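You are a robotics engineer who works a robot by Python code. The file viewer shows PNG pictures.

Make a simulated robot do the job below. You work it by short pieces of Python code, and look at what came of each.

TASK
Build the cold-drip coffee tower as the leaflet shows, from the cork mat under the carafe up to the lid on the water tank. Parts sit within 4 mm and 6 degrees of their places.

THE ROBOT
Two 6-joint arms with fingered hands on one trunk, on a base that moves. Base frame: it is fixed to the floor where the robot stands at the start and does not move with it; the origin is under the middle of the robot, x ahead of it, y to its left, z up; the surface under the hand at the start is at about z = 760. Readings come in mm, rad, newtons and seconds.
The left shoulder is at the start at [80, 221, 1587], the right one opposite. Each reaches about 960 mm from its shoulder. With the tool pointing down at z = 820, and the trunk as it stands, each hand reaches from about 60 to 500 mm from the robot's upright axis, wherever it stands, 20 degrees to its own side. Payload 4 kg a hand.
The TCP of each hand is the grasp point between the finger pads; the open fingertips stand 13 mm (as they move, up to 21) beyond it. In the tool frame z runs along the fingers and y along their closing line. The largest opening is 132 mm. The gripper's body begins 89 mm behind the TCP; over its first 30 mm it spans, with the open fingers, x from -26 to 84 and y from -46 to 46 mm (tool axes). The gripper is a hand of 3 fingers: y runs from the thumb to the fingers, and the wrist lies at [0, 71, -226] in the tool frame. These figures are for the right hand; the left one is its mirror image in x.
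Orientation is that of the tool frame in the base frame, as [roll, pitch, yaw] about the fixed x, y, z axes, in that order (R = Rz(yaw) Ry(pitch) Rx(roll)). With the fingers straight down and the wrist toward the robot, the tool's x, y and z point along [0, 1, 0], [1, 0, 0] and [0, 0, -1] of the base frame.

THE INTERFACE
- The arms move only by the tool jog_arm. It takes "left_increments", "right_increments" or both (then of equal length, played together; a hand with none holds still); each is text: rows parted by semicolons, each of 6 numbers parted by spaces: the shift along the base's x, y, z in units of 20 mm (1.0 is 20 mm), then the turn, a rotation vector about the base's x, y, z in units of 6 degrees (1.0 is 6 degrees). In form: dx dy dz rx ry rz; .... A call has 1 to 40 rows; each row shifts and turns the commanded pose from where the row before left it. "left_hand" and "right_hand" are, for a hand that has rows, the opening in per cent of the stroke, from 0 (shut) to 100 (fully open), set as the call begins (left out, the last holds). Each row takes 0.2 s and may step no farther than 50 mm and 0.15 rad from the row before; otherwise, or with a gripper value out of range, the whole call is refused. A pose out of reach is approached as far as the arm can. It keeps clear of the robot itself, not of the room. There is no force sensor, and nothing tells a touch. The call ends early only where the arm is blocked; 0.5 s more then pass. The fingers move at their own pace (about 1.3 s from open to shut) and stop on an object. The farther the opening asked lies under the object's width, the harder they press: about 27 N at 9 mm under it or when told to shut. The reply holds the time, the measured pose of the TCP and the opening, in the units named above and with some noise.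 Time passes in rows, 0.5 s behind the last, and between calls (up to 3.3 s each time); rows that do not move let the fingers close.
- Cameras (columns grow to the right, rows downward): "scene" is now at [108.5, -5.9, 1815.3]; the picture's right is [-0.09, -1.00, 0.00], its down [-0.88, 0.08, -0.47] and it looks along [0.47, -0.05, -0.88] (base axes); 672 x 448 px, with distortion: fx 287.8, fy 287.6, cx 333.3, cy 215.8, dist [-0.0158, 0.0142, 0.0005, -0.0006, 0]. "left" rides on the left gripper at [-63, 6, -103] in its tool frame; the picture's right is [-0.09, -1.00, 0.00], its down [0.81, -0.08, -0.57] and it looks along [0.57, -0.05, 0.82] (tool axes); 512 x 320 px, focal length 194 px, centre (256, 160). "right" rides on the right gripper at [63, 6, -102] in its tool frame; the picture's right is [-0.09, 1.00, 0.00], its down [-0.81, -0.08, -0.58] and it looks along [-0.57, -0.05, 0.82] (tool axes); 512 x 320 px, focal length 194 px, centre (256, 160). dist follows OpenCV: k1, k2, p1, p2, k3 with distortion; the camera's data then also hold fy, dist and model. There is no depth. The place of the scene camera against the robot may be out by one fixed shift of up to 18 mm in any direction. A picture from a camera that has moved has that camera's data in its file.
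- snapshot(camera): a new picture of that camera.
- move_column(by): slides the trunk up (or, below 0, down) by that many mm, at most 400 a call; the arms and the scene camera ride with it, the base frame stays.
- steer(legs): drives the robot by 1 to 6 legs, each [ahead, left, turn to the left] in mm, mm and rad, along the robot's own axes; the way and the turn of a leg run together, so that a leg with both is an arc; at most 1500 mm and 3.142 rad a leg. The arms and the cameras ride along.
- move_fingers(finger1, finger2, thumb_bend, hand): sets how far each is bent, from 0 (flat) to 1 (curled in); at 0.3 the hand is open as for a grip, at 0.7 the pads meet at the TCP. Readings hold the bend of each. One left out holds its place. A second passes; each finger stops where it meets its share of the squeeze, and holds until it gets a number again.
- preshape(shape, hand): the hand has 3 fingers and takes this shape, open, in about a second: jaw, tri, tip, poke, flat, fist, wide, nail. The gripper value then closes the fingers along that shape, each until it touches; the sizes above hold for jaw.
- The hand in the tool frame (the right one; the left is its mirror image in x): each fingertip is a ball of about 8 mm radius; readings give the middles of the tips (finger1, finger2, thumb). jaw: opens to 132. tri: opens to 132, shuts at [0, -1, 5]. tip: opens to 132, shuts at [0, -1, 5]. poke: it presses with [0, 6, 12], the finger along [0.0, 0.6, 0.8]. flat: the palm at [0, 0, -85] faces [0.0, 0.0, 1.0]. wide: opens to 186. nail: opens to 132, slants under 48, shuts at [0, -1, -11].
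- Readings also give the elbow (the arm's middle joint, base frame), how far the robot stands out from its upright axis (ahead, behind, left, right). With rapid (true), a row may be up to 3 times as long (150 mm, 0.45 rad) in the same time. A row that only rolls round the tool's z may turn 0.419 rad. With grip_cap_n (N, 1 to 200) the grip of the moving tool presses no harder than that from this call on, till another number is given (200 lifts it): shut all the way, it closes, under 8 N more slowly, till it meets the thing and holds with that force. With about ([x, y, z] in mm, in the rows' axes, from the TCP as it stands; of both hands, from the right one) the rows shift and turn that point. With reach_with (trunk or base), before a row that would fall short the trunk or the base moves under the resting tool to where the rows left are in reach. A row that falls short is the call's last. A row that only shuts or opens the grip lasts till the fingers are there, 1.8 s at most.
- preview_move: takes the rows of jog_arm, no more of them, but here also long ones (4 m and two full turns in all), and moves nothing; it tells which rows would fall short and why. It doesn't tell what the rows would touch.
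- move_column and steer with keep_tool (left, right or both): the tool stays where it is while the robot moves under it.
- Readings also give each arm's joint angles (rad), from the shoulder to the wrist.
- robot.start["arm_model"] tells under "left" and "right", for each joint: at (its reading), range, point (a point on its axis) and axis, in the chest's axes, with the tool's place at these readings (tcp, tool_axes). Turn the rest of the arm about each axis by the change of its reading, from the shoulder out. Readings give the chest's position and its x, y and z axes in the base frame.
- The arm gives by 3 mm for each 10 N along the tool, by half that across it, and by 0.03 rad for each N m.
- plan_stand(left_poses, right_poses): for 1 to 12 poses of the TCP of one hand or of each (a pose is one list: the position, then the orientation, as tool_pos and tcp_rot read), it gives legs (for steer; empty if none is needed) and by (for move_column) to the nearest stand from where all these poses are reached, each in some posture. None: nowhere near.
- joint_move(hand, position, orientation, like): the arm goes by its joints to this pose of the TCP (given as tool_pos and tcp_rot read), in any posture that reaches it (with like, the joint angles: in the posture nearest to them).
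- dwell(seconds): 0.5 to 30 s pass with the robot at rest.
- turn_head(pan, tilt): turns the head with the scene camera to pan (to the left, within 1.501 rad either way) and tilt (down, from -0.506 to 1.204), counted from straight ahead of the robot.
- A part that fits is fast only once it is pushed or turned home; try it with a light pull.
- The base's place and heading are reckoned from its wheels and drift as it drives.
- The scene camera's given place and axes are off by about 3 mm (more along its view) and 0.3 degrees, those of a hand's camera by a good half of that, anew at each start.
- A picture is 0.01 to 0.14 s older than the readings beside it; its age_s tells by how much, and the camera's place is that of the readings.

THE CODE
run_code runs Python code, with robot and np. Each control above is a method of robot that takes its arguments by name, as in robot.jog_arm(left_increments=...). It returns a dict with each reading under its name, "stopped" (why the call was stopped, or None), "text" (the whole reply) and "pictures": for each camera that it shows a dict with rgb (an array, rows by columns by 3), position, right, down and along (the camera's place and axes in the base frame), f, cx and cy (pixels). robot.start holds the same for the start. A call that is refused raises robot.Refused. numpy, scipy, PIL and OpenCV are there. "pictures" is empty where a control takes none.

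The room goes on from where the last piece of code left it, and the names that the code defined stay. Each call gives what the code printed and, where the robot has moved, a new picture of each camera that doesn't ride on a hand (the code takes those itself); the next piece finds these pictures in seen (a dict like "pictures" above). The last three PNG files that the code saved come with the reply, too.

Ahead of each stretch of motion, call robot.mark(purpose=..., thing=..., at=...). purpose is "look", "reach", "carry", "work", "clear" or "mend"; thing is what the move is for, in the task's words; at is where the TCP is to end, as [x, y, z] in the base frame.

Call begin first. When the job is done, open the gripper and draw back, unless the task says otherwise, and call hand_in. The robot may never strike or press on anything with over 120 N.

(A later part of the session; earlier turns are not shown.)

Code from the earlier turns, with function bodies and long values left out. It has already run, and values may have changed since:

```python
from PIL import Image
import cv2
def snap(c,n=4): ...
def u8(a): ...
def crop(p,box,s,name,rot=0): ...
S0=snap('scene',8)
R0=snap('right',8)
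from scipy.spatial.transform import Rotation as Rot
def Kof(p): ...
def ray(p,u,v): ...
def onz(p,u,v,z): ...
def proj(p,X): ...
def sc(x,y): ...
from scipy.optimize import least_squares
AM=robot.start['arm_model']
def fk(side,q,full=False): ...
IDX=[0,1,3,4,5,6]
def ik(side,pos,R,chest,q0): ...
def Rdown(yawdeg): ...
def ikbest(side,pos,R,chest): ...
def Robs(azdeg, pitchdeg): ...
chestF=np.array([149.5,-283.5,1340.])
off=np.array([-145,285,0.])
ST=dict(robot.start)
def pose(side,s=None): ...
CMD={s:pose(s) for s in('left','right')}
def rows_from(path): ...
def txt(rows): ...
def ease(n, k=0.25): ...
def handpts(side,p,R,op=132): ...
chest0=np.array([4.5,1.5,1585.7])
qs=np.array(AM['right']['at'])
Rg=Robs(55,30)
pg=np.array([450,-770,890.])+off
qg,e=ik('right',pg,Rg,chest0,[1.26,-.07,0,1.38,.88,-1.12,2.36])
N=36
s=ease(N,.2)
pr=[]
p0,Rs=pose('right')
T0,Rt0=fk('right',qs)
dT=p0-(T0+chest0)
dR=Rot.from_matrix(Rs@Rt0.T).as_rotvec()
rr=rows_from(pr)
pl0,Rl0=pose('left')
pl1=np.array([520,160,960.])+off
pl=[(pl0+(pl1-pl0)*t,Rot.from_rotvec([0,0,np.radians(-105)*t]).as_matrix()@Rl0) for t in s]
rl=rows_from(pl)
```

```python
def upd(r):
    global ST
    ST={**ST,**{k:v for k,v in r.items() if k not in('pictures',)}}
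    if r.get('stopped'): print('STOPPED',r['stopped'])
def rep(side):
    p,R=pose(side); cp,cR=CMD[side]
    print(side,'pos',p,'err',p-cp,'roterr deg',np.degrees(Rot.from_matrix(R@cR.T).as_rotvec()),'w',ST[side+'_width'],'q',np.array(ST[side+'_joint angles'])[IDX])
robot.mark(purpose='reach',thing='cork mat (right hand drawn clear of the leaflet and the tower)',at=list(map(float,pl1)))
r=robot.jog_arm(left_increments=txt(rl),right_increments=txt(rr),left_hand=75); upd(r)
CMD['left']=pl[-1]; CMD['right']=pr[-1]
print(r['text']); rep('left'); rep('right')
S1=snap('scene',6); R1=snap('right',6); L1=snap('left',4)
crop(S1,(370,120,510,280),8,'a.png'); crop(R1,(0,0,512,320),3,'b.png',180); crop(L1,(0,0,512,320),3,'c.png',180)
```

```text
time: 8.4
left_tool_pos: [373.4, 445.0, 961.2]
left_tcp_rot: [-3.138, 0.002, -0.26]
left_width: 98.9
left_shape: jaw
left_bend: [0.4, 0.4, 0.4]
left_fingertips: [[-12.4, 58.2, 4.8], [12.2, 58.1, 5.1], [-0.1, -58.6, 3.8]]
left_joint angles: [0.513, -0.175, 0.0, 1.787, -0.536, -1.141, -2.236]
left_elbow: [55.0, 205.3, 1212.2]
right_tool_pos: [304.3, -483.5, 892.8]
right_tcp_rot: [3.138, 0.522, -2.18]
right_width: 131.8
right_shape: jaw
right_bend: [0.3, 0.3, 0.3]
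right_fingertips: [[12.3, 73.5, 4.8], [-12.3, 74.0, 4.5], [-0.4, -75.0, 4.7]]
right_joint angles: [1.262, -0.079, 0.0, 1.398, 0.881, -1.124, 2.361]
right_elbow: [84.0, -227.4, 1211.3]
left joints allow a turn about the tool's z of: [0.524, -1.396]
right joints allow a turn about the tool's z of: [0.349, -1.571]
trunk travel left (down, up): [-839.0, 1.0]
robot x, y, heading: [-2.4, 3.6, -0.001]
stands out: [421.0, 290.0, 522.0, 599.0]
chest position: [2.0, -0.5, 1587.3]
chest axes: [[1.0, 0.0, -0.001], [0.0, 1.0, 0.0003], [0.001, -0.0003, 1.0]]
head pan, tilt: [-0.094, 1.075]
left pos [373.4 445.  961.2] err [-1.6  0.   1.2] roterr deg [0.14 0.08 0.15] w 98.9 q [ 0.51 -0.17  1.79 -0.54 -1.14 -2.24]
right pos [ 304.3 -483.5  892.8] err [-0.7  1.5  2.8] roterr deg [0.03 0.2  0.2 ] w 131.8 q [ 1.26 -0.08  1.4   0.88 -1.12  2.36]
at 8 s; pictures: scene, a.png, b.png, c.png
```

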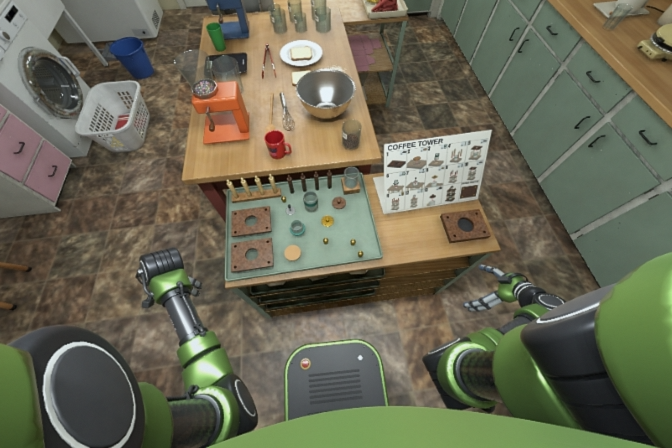

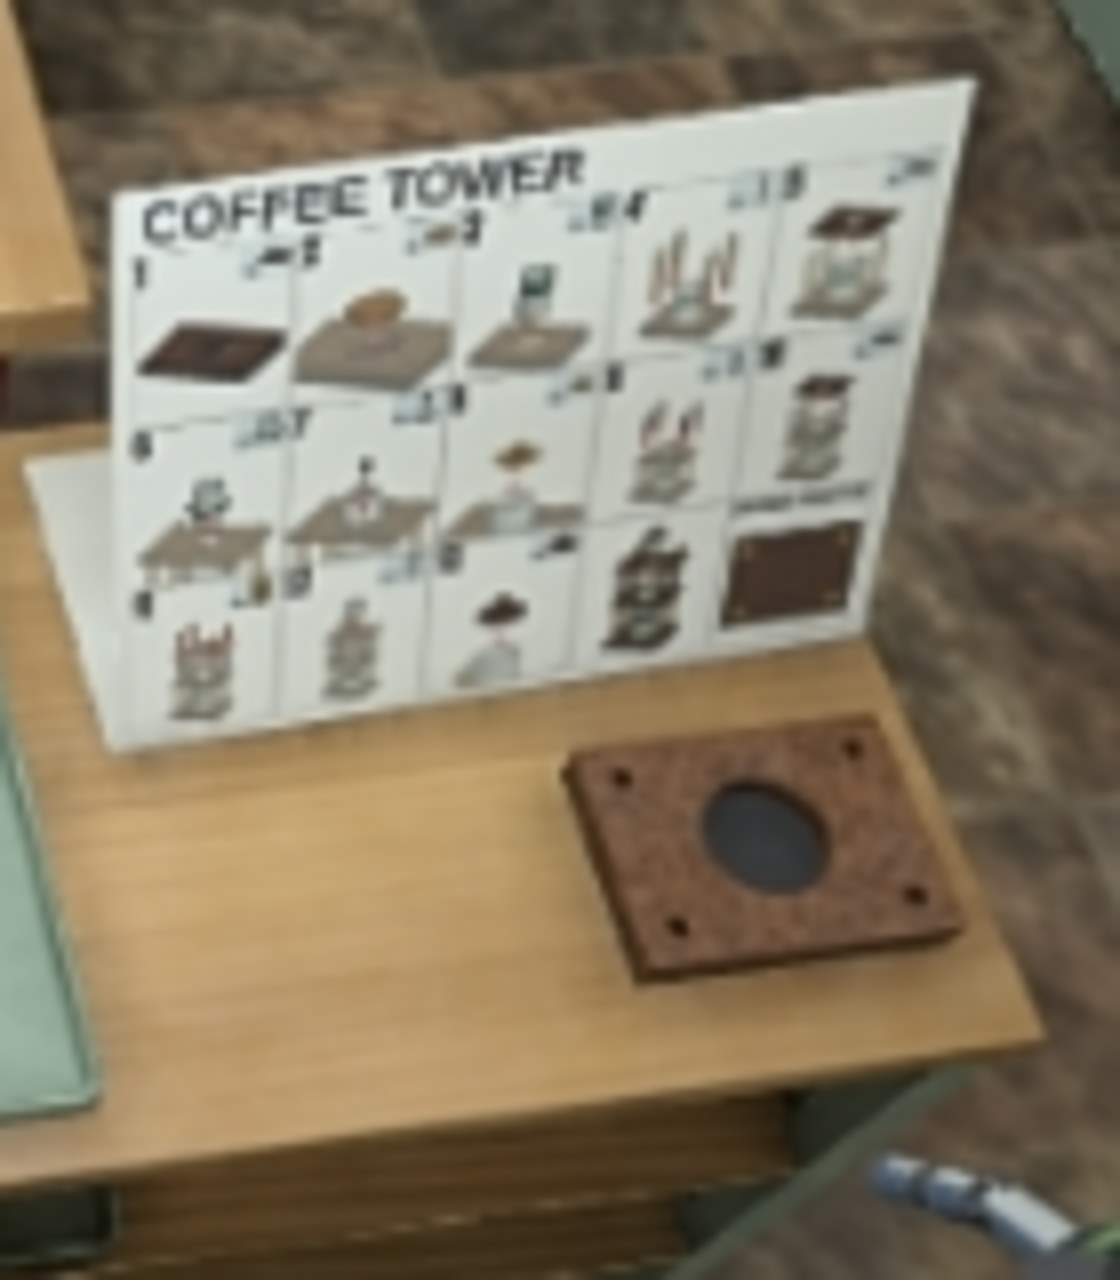

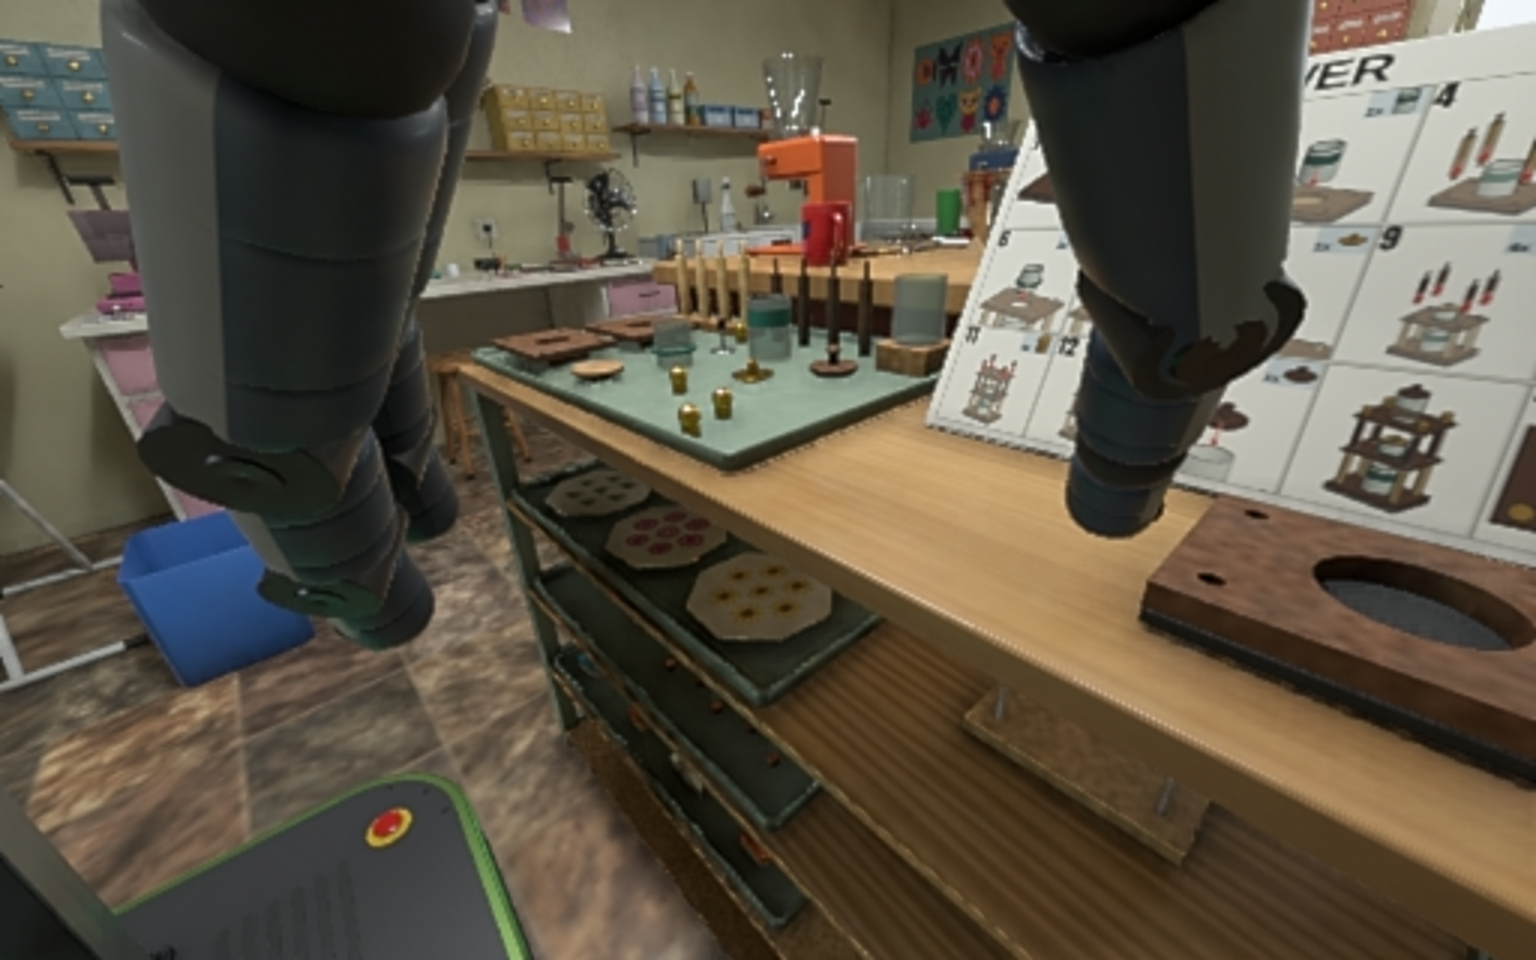

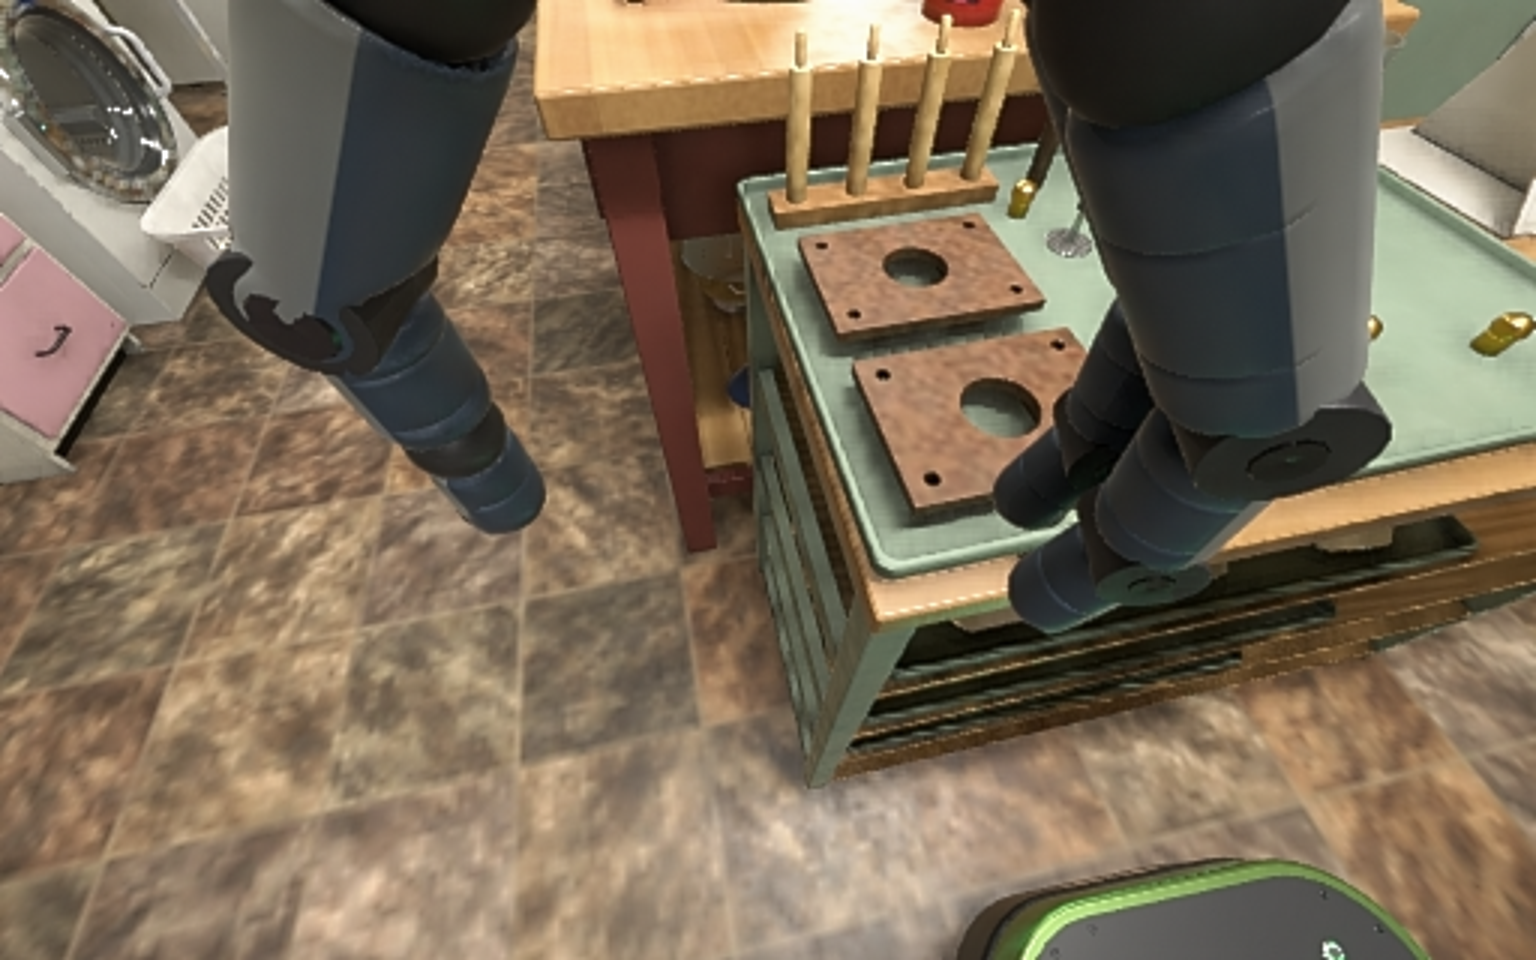

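```python
R1=snap('right',16)
crop(R1,(190,165,360,250),9,'a.png',180); crop(R1,(0,130,110,320),7,'b.png',180); crop(L1,(150,130,280,320),7,'c.png',180)
```

```text
at 8 s; pictures: a.png, b.png, c.png
```

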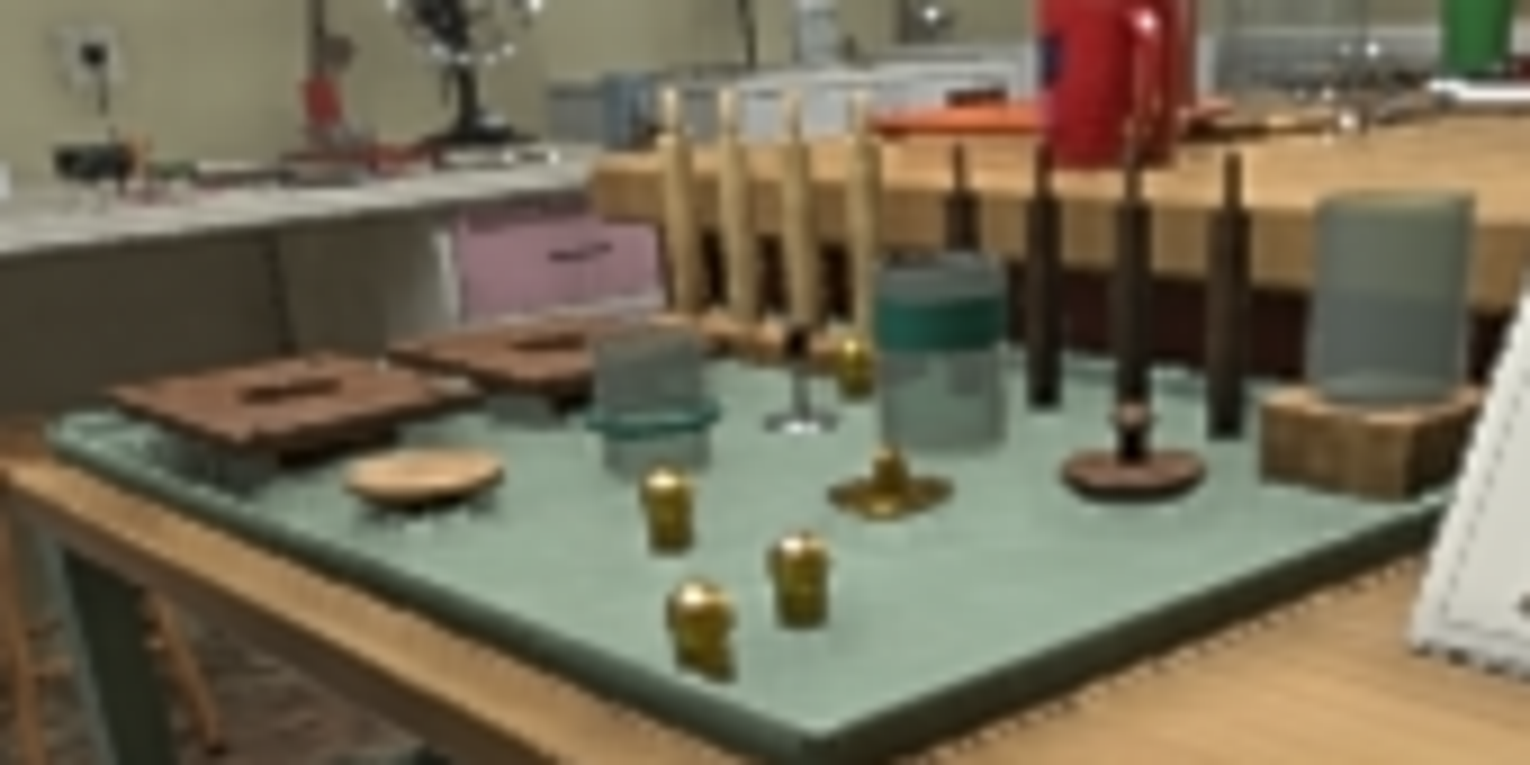

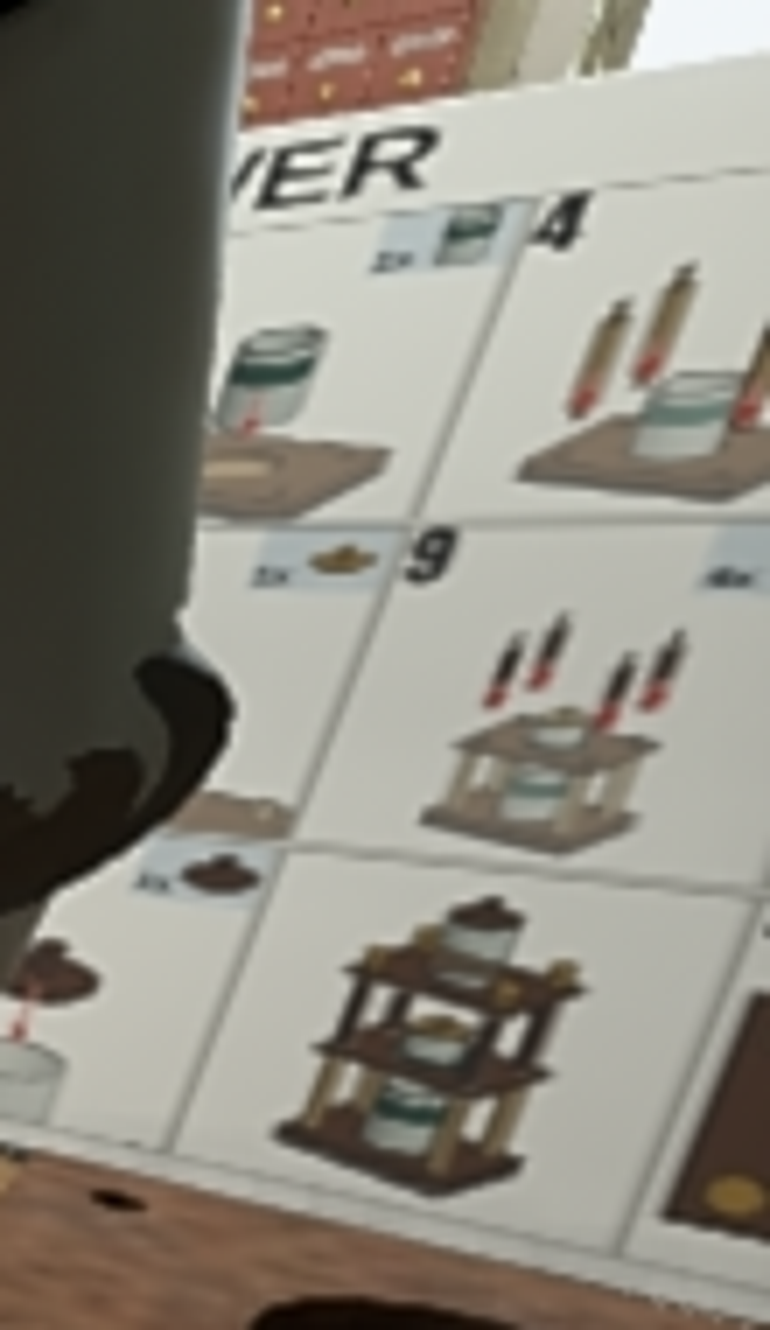

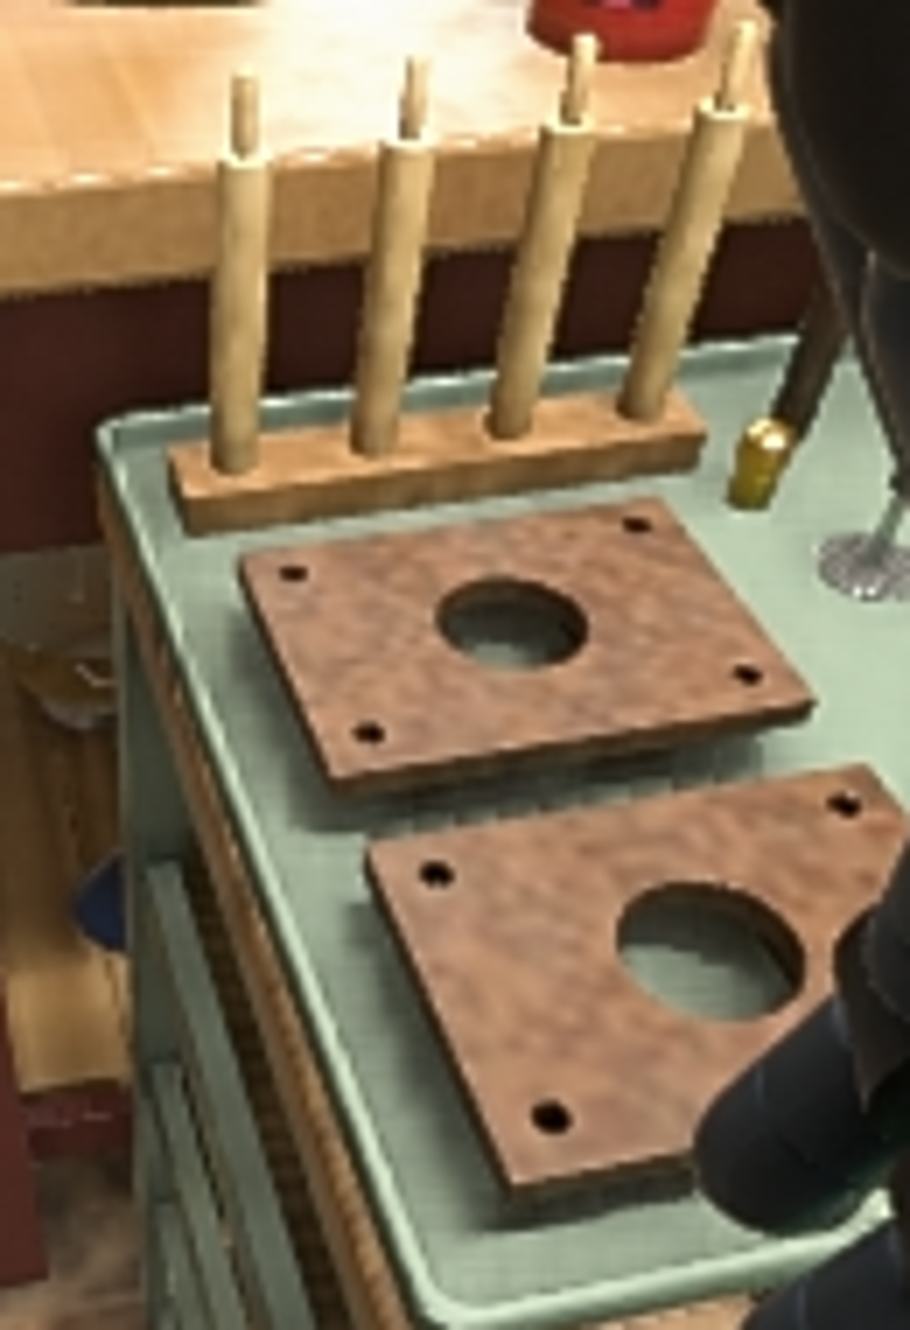

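```python
robot.mark(purpose='reach',thing='cork mat',at=[520,160,960])
r=robot.move_column(by=-245,keep_tool='both'); upd(r); rep('left'); rep('right')
r=robot.steer(legs=[[145,-285,0]]); upd(r); print(r['text'])
S2=snap('scene',8); R2=snap('right',8); L2=snap('left',8)
crop(S2,(100,80,540,330),3.5,'a.png'); crop(R2,(0,0,512,320),3,'b.png',180); crop(L2,(0,0,512,320),3,'c.png',180)
```

```text
left pos [374.5 445.1 962.9] err [-0.5  0.1  2.9] roterr deg [0.14 0.08 0.15] w 98.9 q [ 0.51  0.03  2.34 -0.5  -1.81 -2.6 ]
right pos [ 303.9 -483.7  893.3] err [-1.1  1.3  3.3] roterr deg [-0.06  0.08 -0.12] w 131.8 q [ 1.26 -0.08  2.13  0.77 -1.63  2.9 ]
time: 14.8
left_tool_pos: [512.6, 169.6, 961.5]
left_tcp_rot: [-3.14, 0.0, -0.26]
left_width: 98.9
left_shape: jaw
left_bend: [0.4, 0.4, 0.4]
left_fingertips: [[-12.4, 58.2, 4.8], [12.2, 58.1, 5.1], [-0.1, -58.6, 3.8]]
left_joint angles: [0.515, 0.03, 0.0, 2.34, -0.497, -1.806, -2.604]
left_elbow: [259.9, -29.8, 966.9]
right_tool_pos: [441.9, -756.8, 893.1]
right_tcp_rot: [-3.14, 0.521, -2.179]
right_width: 131.8
right_shape: jaw
right_bend: [0.3, 0.3, 0.3]
right_fingertips: [[12.3, 73.5, 4.8], [-12.3, 74.0, 4.5], [-0.4, -75.0, 4.7]]
right_joint angles: [1.265, -0.079, 0.0, 2.126, 0.77, -1.628, 2.897]
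right_elbow: [222.0, -506.1, 966.2]
trunk travel left (down, up): [-595.0, 245.0]
robot x, y, heading: [139.5, -274.4, 0.001]
stands out: [422.0, 290.0, 524.0, 597.0]
chest position: [140.8, -273.3, 1342.1]
chest axes: [[1.0, -0.0011, -0.0002], [0.0011, 1.0, -0.0019], [0.0002, 0.0019, 1.0]]
head pan, tilt: [-0.094, 1.077]
at 15 s; pictures: scene, a.png, b.png, c.png
```

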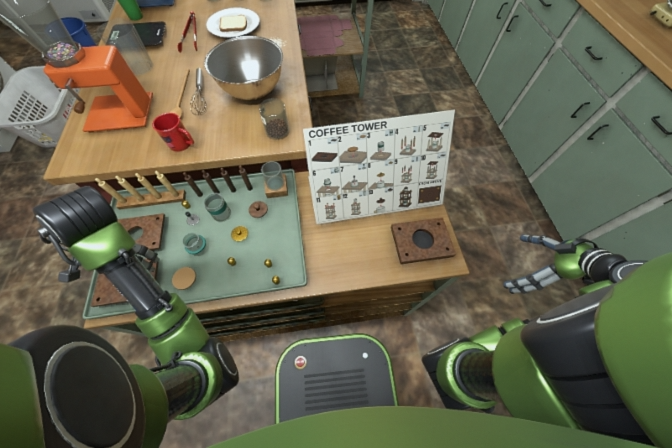

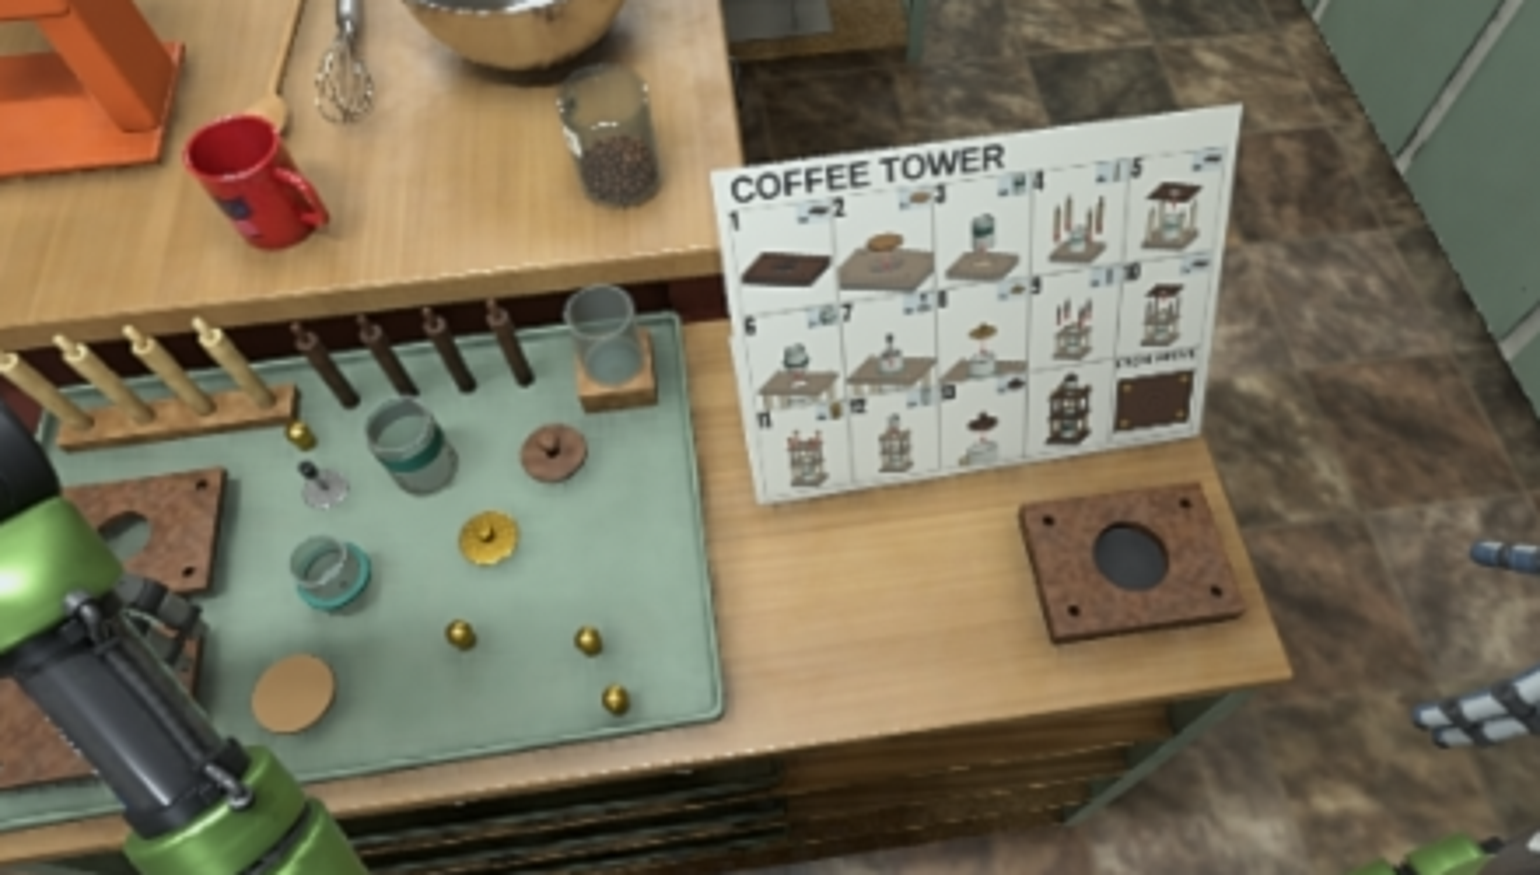

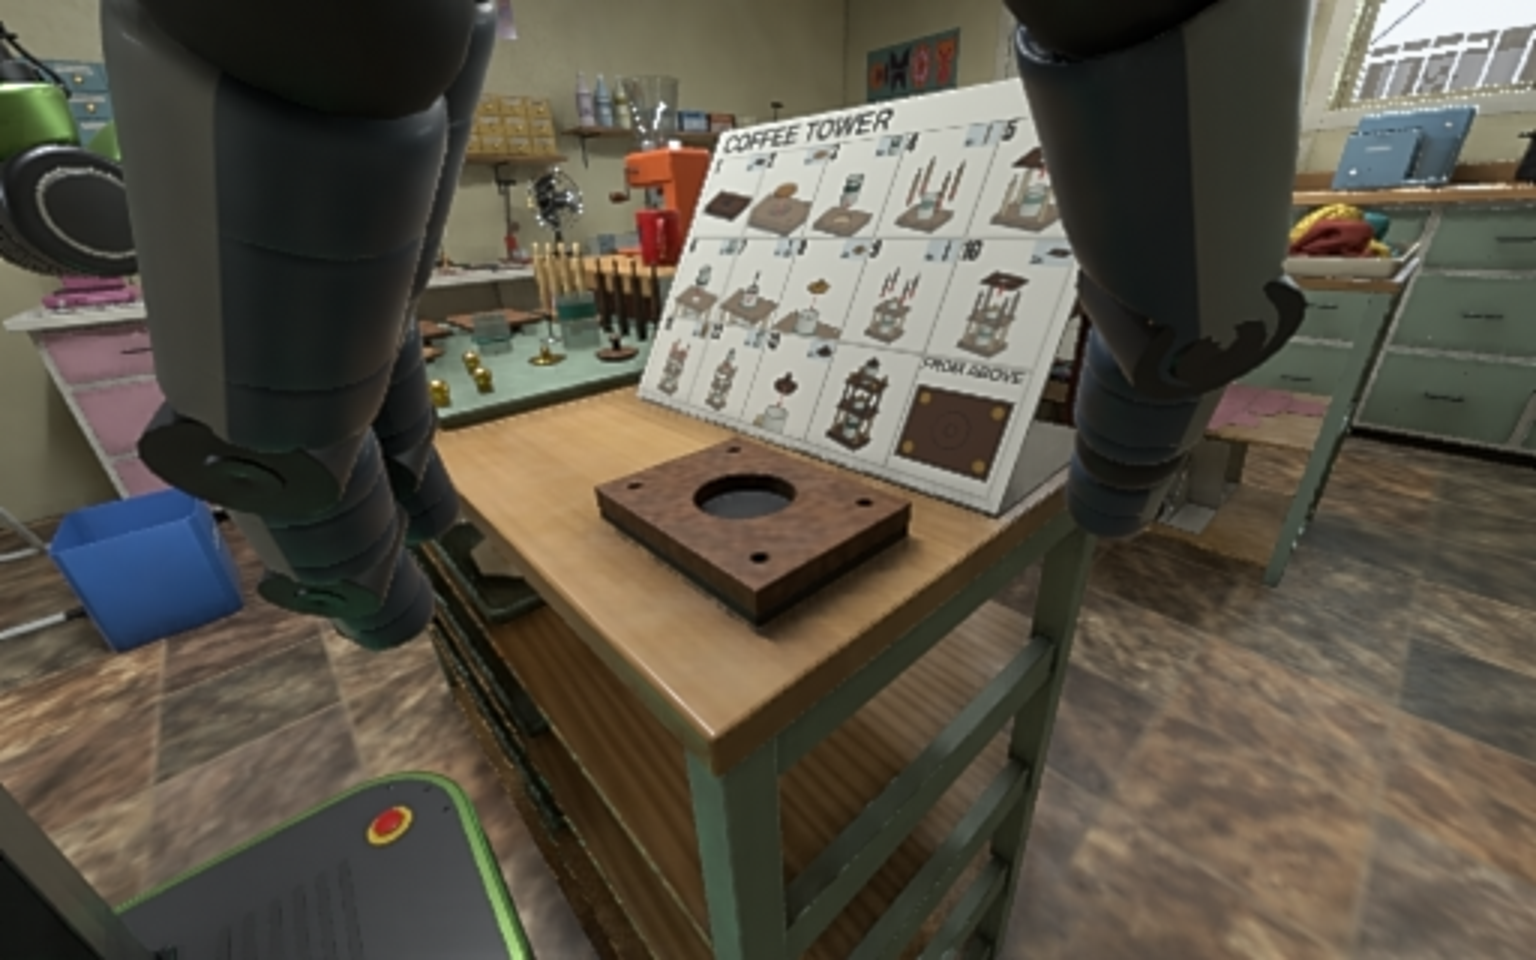

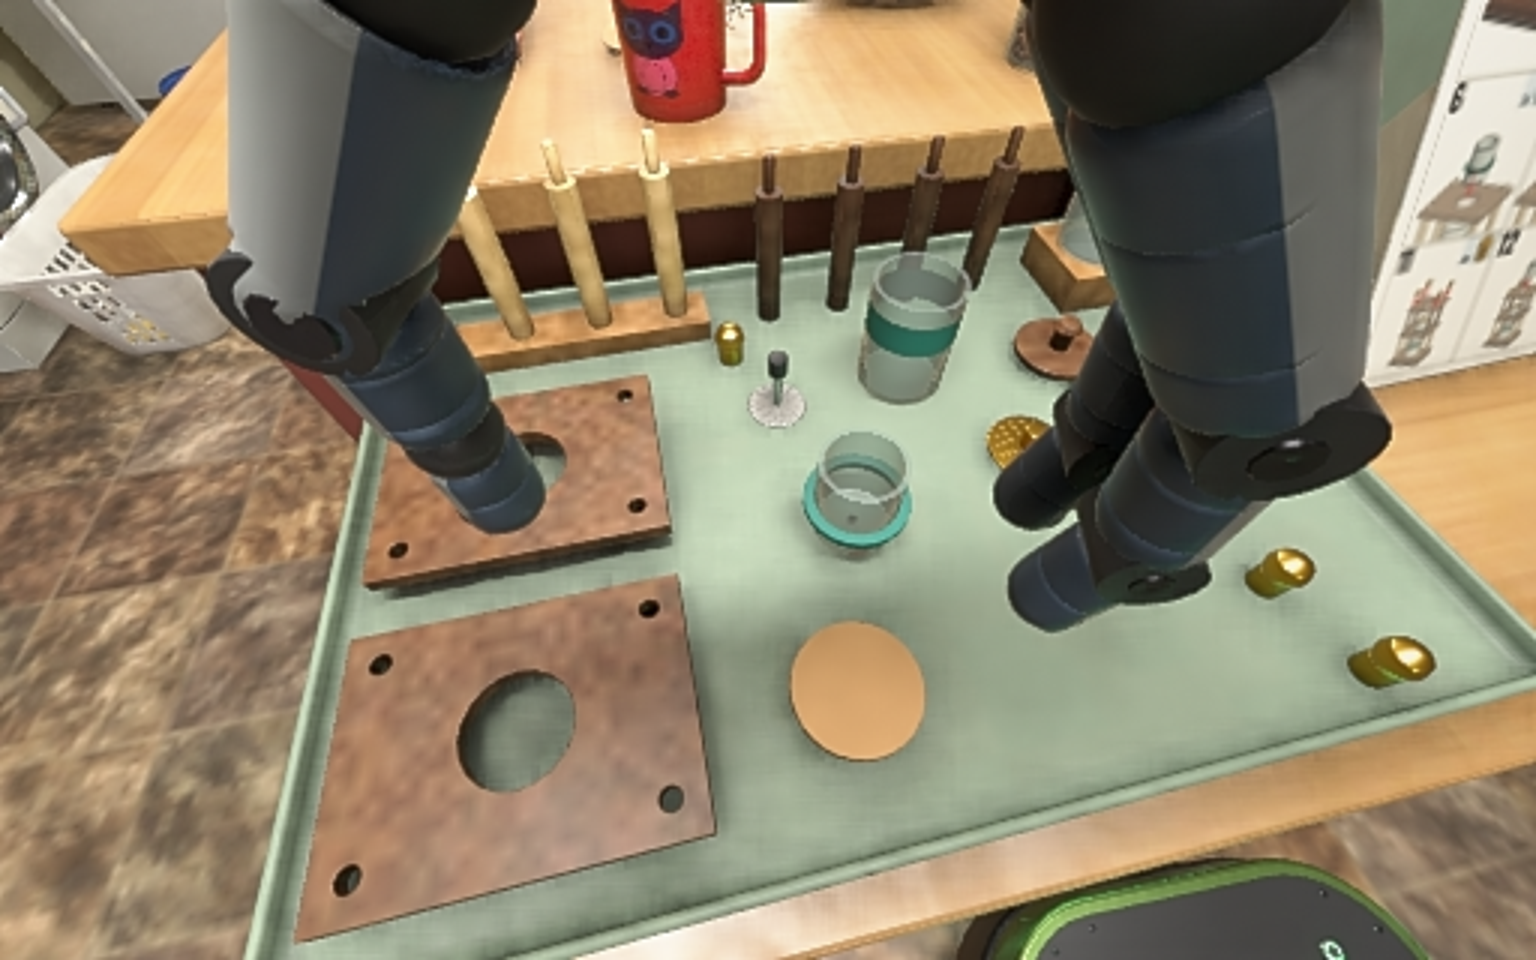

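```python
from scipy.ndimage import map_coordinates, gaussian_filter
VIEWS={}
def addview(name,p,cam,stand='B'):
    p['cam']=cam; p['stand']=stand; p['name']=name; VIEWS[name]=p; return p
for n,p,c,s_ in [('S0',S0,'scene','A'),('S1',S1,'scene','A'),('R0',R0,'right','A'),('R1',R1,'right','A'),('L1',L1,'left','A'),('S2',S2,'scene','B'),('R2',R2,'right','B'),('L2',L2,'left','B')]: addview(n,p,c,s_)
CAL={'left':np.zeros(6),'right':np.zeros(6),'scene':np.zeros(6),'A':np.zeros(3)}
def camera(p,cal=None):
    cal=cal or CAL
    R=np.array([p['right'],p['down'],p['along']]).T; U,_,Vt=np.linalg.svd(R); R=U@Vt
    o=np.array(p['position'],float); c=cal[p['cam']]
    o=o+(c[:3] if p['cam']=='scene' else R@c[:3]); R=R@Rot.from_rotvec(np.radians(c[3:])).as_matrix()
    if p['stand']=='A':
        a=cal['A']; Z=Rot.from_rotvec([0,0,np.radians(a[2])]).as_matrix(); o=Z@o+[a[0],a[1],0]; R=Z@R
    return o,R
def PJ(p,X,cal=None):
    o,R=camera(p,cal); c=(np.atleast_2d(np.array(X,float))-o)@R; x=c[:,0]/c[:,2]; y=c[:,1]/c[:,2]
    if 'dist' in p:
        k1,k2,p1,p2,k3=p['dist']; r2=x*x+y*y; d=1+k1*r2+k2*r2*r2
        x,y=x*d+2*p1*x*y+p2*(r2+2*x*x),y*d+p1*(r2+2*y*y)+2*p2*x*y
        return np.stack([p['cx']+p['f']*x,p['cy']+p['fy']*y],1)
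    return np.stack([p['cx']-.5+p['f']*x,p['cy']-.5+p['f']*y],1)
def RAY(p,u,v):
    o,R=camera(p)
    if 'dist' in p: x,y=cv2.undistortPoints(np.array([[[u,v]]],float),Kof(p),np.array(p['dist'],float))[0,0]
    else: x=(u-p['cx']+.5)/p['f']; y=(v-p['cy']+.5)/p['f']
    d=R@[x,y,1]; return o,d/np.linalg.norm(d)
def ONZ(p,u,v,z):
    o,d=RAY(p,u,v); return o+d*(z-o[2])/d[2]
def tri(obs):
    A=np.zeros((3,3)); b=np.zeros(3)
    for n,(u,v) in obs.items():
        o,d=RAY(VIEWS[n],u,v); M=np.eye(3)-np.outer(d,d); A+=M; b+=M@o
    return np.linalg.solve(A,b)
def f180(x,y,s=3,box=(0,0,512,320)): return (box[2]-x/s-.5,box[3]-y/s-.5)
def f0(x,y,s,box): return (box[0]+x/s-.5,box[1]+y/s-.5)
bL1=(150,130,280,320); bS1=(370,120,510,280); bS2=(100,80,540,330); bR1=(190,165,360,250)
OBS={
'b1FLb':{'L1':f180(293,572,7,bL1),'S0':sc(162,430)},
'b1BR':{'L1':f180(636,524,7,bL1),'S0':sc(408,399),'L2':f180(625,396),'S2':f0(201,484,3.5,bS2)},
'b1FR':{'L1':f180(748,674,7,bL1),'S0':sc(417,545),'L2':f180(637,505),'S2':f0(188,572,3.5,bS2)},
'b1FL':{'L1':f180(369,733,7,bL1),'S0':sc(162,580),'L2':f180(398,550)},
'b2BL':{'L1':f180(436,873,7,bL1),'S0':sc(162,692),'L2':f180(381,664)},
'b2BR':{'L1':f180(843,804,7,bL1),'S0':sc(423,655),'L2':f180(649,608)},
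'b2FR':{'S0':sc(432,821),'L2':f180(671,799)},
'b2FL':{'L1':f180(551,1116,7,bL1),'S0':sc(162,859),'L2':f180(347,880)},
'hFL':{'R0':f0(698,470,3,(0,0)),'S1':f0(678,927,8,bS1),'R1':f180(1211,579),'S2':f0(1074,610,3.5,bS2),'R2':f180(634,486)},
'hBL':{'R0':f0(834,454,3,(0,0)),'S1':f0(622,778,8,bS1),'R1':f180(1256,514),'S2':f0(1048,521,3.5,bS2),'R2':f180(734,450)},
'hBR':{'R0':f0(845,596,3,(0,0)),'S1':f0(853,749,8,bS1),'S2':f0(1185,503,3.5,bS2),'R2':f180(864,502)},
'hFR':{'R0':f0(733,606,3,(0,0)),'S1':f0(917,895,8,bS1),'S2':f0(1217,592,3.5,bS2),'R2':f180(760,557)},
'L3t':{'L1':f180(585,38,7,bL1),'L2':f180(548,144),'R1':f180(794,92,9,bR1),'S0':sc(326,131)},
'L4t':{'L1':f180(744,24,7,bL1),'L2':f180(648,131),'R1':f180(860,94,9,bR1),'S0':sc(441,119)},
'L2t':{'L1':f180(417,58,7,bL1),'R1':f180(729,90,9,bR1),'S0':sc(217,149)},
'L1t':{'L1':f180(245,76,7,bL1),'R1':f180(671,88,9,bR1),'S0':sc(101,162)},
'D1t':{'L2':f180(769,156),'R1':f180(959,146,9,bR1),'S2':f0(296,324,3.5,bS2)},
'D4t':{'L2':f180(1018,129),'R1':f180(1232,154,9,bR1),'S2':f0(490,301,3.5,bS2)},
'mat':{'L2':f180(858,690),'R1':f180(424,474,9,bR1),'S2':f0(293,693,3.5,bS2),'S0':sc(622,743)},
'tampT':{'L2':f180(778,356),'R1':f180(795,328,9,bR1),'S2':f0(306,467,3.5,bS2)},
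}
keys=list(OBS)
def unpack(x):
    return {'left':x[0:6],'right':x[6:12],'scene':x[12:18],'A':x[18:21]},x[21:].reshape(-1,3)
sig=np.r_[[2,2,2,.2,.2,.2]*2,11,11,11,.35,.35,.35,6,6,.5]
def res(x):
    cal,X=unpack(x); r=[x[:21]/sig]
    for k,Xk in zip(keys,X):
        for n,uv in OBS[k].items(): r.append((PJ(VIEWS[n],Xk,cal)[0]-uv)/.3)
    return np.concatenate(r)
x0=np.r_[np.zeros(21),np.concatenate([tri(OBS[k]) for k in keys])]
sol=least_squares(res,x0,loss='soft_l1'); cal,X=unpack(sol.x); print(cal); print('rms px',np.sqrt(np.mean(sol.fun[21:]**2))*.3)
CAL.update({k:v.copy() for k,v in cal.items()})
PT={}
for k,Xk in zip(keys,X): PT[k]=Xk; print(k,Xk,{n:(PJ(VIEWS[n],Xk)[0]-uv).round(1).tolist() for n,uv in OBS[k].items()})
```

```text
{'left': array([-1.66,  0.07, -0.3 ,  0.09,  0.22,  0.06]), 'right': array([ 0.44, -0.02,  1.33,  0.02, -0.14, -0.19]), 'scene': array([1.49, 7.86, 6.82, 0.14, 0.  , 0.11]), 'A': array([-3.94,  6.97, -0.11])}
rms px 0.1657544005923704
b1FLb [706.57 352.03 796.95] {'L1': [0.1, 0.1], 'S0': [0.1, 0.1]}
b1BR [713.38 228.38 796.15] {'L1': [-0.1, -0.2], 'S0': [-0.0, 0.0], 'L2': [0.2, 0.2], 'S2': [0.1, 0.0]}
b1FR [629.75 223.58 796.19] {'L1': [-0.0, 0.0], 'S0': [-0.2, -0.1], 'L2': [-0.1, -0.2], 'S2': [0.0, -0.4]}
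b1FL [622.82 347.11 796.53] {'L1': [0.0, 0.1], 'S0': [0.1, -0.2], 'L2': [-0.0, -0.1]}
b2BL [562.49 343.44 796.34] {'L1': [0.0, 0.0], 'S0': [0.0, -0.0], 'L2': [-0.0, -0.0]}
b2BR [569.84 220.14 795.35] {'L1': [-0.0, -0.1], 'S0': [-0.2, 0.0], 'L2': [-0.0, 0.1]}
b2FR [485.93 215.7  792.43] {'S0': [-0.2, 0.1], 'L2': [-0.1, 0.0]}
b2FL [478.51 338.75 796.35] {'L1': [0.0, 0.0], 'S0': [-0.1, -0.0], 'L2': [-0.0, -0.0]}
hFL [ 524.64 -513.73  788.26] {'R0': [-0.0, -0.1], 'S1': [0.1, 0.1], 'R1': [-0.0, 0.1], 'S2': [-0.1, 0.3], 'R2': [-0.2, -0.1]}
hBL [ 609.54 -509.93  787.99] {'R0': [-0.1, 0.0], 'S1': [-0.0, -0.0], 'R1': [0.1, 0.0], 'S2': [0.1, -0.1], 'R2': [-0.1, -0.0]}
hBR [ 614.4  -633.82  788.62] {'R0': [0.1, -0.0], 'S1': [0.1, -0.1], 'S2': [0.1, 0.0], 'R2': [0.1, -0.0]}
hFR [ 530.72 -637.83  788.37] {'R0': [-0.0, 0.1], 'S1': [0.0, -0.1], 'S2': [-0.1, -0.3], 'R2': [0.1, -0.2]}
L3t [801.57 244.8  908.37] {'L1': [0.1, -0.4], 'L2': [0.0, 0.7], 'R1': [0.1, -0.0], 'S0': [0.3, 0.1]}
L4t [804.75 190.12 908.34] {'L1': [-0.2, -0.2], 'L2': [0.2, 0.0], 'R1': [-0.1, 0.1], 'S0': [0.0, -0.1]}
L2t [797.91 299.8  908.2 ] {'L1': [-0.1, -0.0], 'R1': [0.1, -0.3], 'S0': [-0.3, -0.2]}
L1t [795.19 354.77 907.85] {'L1': [-0.1, 0.1], 'R1': [0.0, -0.5], 'S0': [-0.1, -0.0]}
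D1t [809.73 120.22 886.24] {'L2': [0.1, -0.0], 'R1': [-0.2, 0.3], 'S2': [0.1, 0.2]}
D4t [817.96 -43.54 885.48] {'L2': [0.1, 0.2], 'R1': [-0.0, 0.0], 'S2': [0.2, 0.4]}
mat [518.57 126.72 781.34] {'L2': [0.0, 0.2], 'R1': [0.1, 0.1], 'S2': [0.1, 0.2], 'S0': [-0.1, 0.5]}
tampT [713.31 130.8  812.86] {'L2': [-0.1, -0.4], 'R1': [-0.1, 0.2], 'S2': [-0.1, -0.4]}
at 15 s; pictures: none, as the robot has not moved
```

```python
def samp(p,uv):
    if 'sp' not in p:
        from scipy.ndimage import spline_filter
        p['sp']=[spline_filter(p['rgb'][:,:,c].astype(float),3) for c in range(3)]
    return np.stack([map_coordinates(p['sp'][c],[uv[...,1],uv[...,0]],order=3,prefilter=False,mode='nearest') for c in range(3)],-1)
def findedge(p,uv,nrm,w=2.5,thr=6,pol=0):
    t=np.arange(-w-1,w+1.01,.1); pr=samp(p,uv[:,None,:]+t[None,:,None]*nrm[:,None,:])
    d=pr[:,10:]-pr[:,:-10]; tt=(t[10:]+t[:-10])/2; g=np.linalg.norm(d,axis=2)/np.sqrt(3)
    if pol: g=g*(np.sign(d.sum(2))==pol)
    g[:,np.abs(tt)>w]=0
    i=g.argmax(1); off=tt[i]; st=g.max(1); ok=(st>thr)&(np.abs(off)<w-.05)
    H,W=p['rgb'].shape[:2]; ok&=(uv[:,0]>2)&(uv[:,0]<W-3)&(uv[:,1]>2)&(uv[:,1]<H-3)
    return uv+off[:,None]*nrm,ok
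def basis(ax):
    ax=np.array(ax,float); ax/=np.linalg.norm(ax); a=np.array([1.,0,0])-ax*ax[0]; a/=np.linalg.norm(a); return a,np.cross(ax,a),ax
def circ(c,r,a0=0,a1=360,n=48,ax=(0,0,1)):
    a,b,_=basis(ax); t=np.radians(np.linspace(a0,a1,n)); return np.array(c)+r*(np.cos(t)[:,None]*a+np.sin(t)[:,None]*b)
def seg(a,b,n=20): return np.linspace(np.array(a,float),np.array(b,float),n)
def sil(p,A,B,r,sgn,n=20):
    o,_=camera(p); A=np.array(A,float);B=np.array(B,float); ax=(B-A)/np.linalg.norm(B-A); v=o-A; v-=ax*(v@ax); D=np.linalg.norm(v); v/=D
    nn=v*(r/D)+sgn*np.cross(ax,v)*np.sqrt(1-(r/D)**2); return seg(A+r*nn,B+r*nn,n)
def azto(p,c):
    o,_=camera(p); return np.degrees(np.arctan2(o[1]-c[1],o[0]-c[0]))
def fit(model,x0,prior=None,ws=(3,2,1.2,1.2),thr=6,verbose=True):
    # model(x) -> list of (view, pts3d[, polarity]); edges are matched along image normals
    x=np.array(x0,float); xp=x.copy()
    for w in ws:
        M=[]
        for m in model(x):
            p,P3=m[:2]; uv=PJ(p,P3); tg=np.gradient(uv,axis=0); tg/=np.linalg.norm(tg,axis=1)[:,None]+1e-9; nr=np.stack([tg[:,1],-tg[:,0]],1)
            e,ok=findedge(p,uv,nr,w,thr,m[2] if len(m)>2 else 0); M.append((e,nr,ok))
        def f(y):
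            r=[(((PJ(m[0],m[1])-e)*nr).sum(1))[ok]/.25 for m,(e,nr,ok) in zip(model(y),M)]
            if prior is not None: r.append((y-xp)/np.array(prior))
            return np.concatenate(r)
        s=least_squares(f,x,loss='cauchy',diff_step=None,x_scale=1.); x=s.x
    n=sum(ok.sum() for _,_,ok in M)
    if verbose: print('fit',x,'n',n,'of',sum(len(ok) for _,_,ok in M),'med px',round(np.median(np.abs(s.fun[:n]))*.25,2))
    fit.last=(model(x),M); return x
def show(p,curves,name,box=None,s=None,pad=15,pts=None,rot=None):
    UV=[PJ(p,c) for c in curves]
    if box is None:
        a=np.concatenate(UV); H,W=p['rgb'].shape[:2]
        box=(int(max(0,a[:,0].min()-pad)),int(max(0,a[:,1].min()-pad)),int(min(W,a[:,0].max()+pad)),int(min(H,a[:,1].max()+pad)))
    s=s or max(1,min(14,int(min(1100/(box[2]-box[0]),800/(box[3]-box[1])))))
    im=np.array(Image.fromarray(u8(p['rgb'])).crop(box).resize(((box[2]-box[0])*s,(box[3]-box[1])*s),Image.BICUBIC))
    for uv in UV:
        for q in (uv+.5-box[:2])*s: cv2.circle(im,(int(round(q[0])),int(round(q[1]))),1,(255,0,255),-1)
    if rot is None: rot=p['cam']!='scene'
    if rot: im=im[::-1,::-1]
    if name: Image.fromarray(im).save(name)
    return im
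def tile(ims,name):
    h=max(i.shape[0] for i in ims); Image.fromarray(np.concatenate([np.pad(i,((0,h-i.shape[0]),(0,6),(0,0))) for i in ims],1)).save(name)
def showfit(name,s=None,pad=12):
    ml,M=fit.last; d={}
    for m in ml: d.setdefault(m[0]['name'],[]).append(m[1])
    ims=[show(VIEWS[n],c,None,s=s,pad=pad) for n,c in d.items()]
    ims=[cv2.resize(i,None,fx=min(1,560/i.shape[0],1600/len(ims)/i.shape[1]),fy=min(1,560/i.shape[0],1600/len(ims)/i.shape[1]),interpolation=cv2.INTER_AREA) for i in ims]
    tile(ims,name)
print('mat'); xm=fit(lambda x:[(v,circ(x[:3],x[3])) for v in (L2,S2)]+[(R1,circ(x[:3],x[3],-40,130))],[*PT['mat'],31]); showfit('a.png')
hc=np.mean([PT[k] for k in('hFL','hBL','hBR','hFR')],0); print(hc)
print('recess'); xr=fit(lambda x:[(v,circ(x[:3],x[3]),) for v in (R2,R0,S2)],[*hc,33]); showfit('b.png')
for b,ks in(('b1',('b1FLb','b1FR')),('b2',('b2BR','b2FL'))):
    c=np.mean([PT[k] for k in ks],0); print(b); fit(lambda x:[(v,circ(x[:3],x[3])) for v in ((L1,S1) if b=='b1' else (L2,S1))],[*c,26],prior=[5,5,.3,5])
showfit('c.png')
```

```text
mat
fit [519.53 126.89 782.91  31.47] n 142 of 144 med px 0.19
[ 569.83 -573.83  788.31]
recess
fit [ 569.85 -574.31  787.96   32.48] n 144 of 144 med px 0.1
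b1
fit [668.57 287.73 795.81  24.56] n 96 of 96 med px 0.1
b2
fit [523.73 279.08 795.85  25.04] n 96 of 96 med px 0.1
at 15 s; pictures: a.png, b.png, c.png
```

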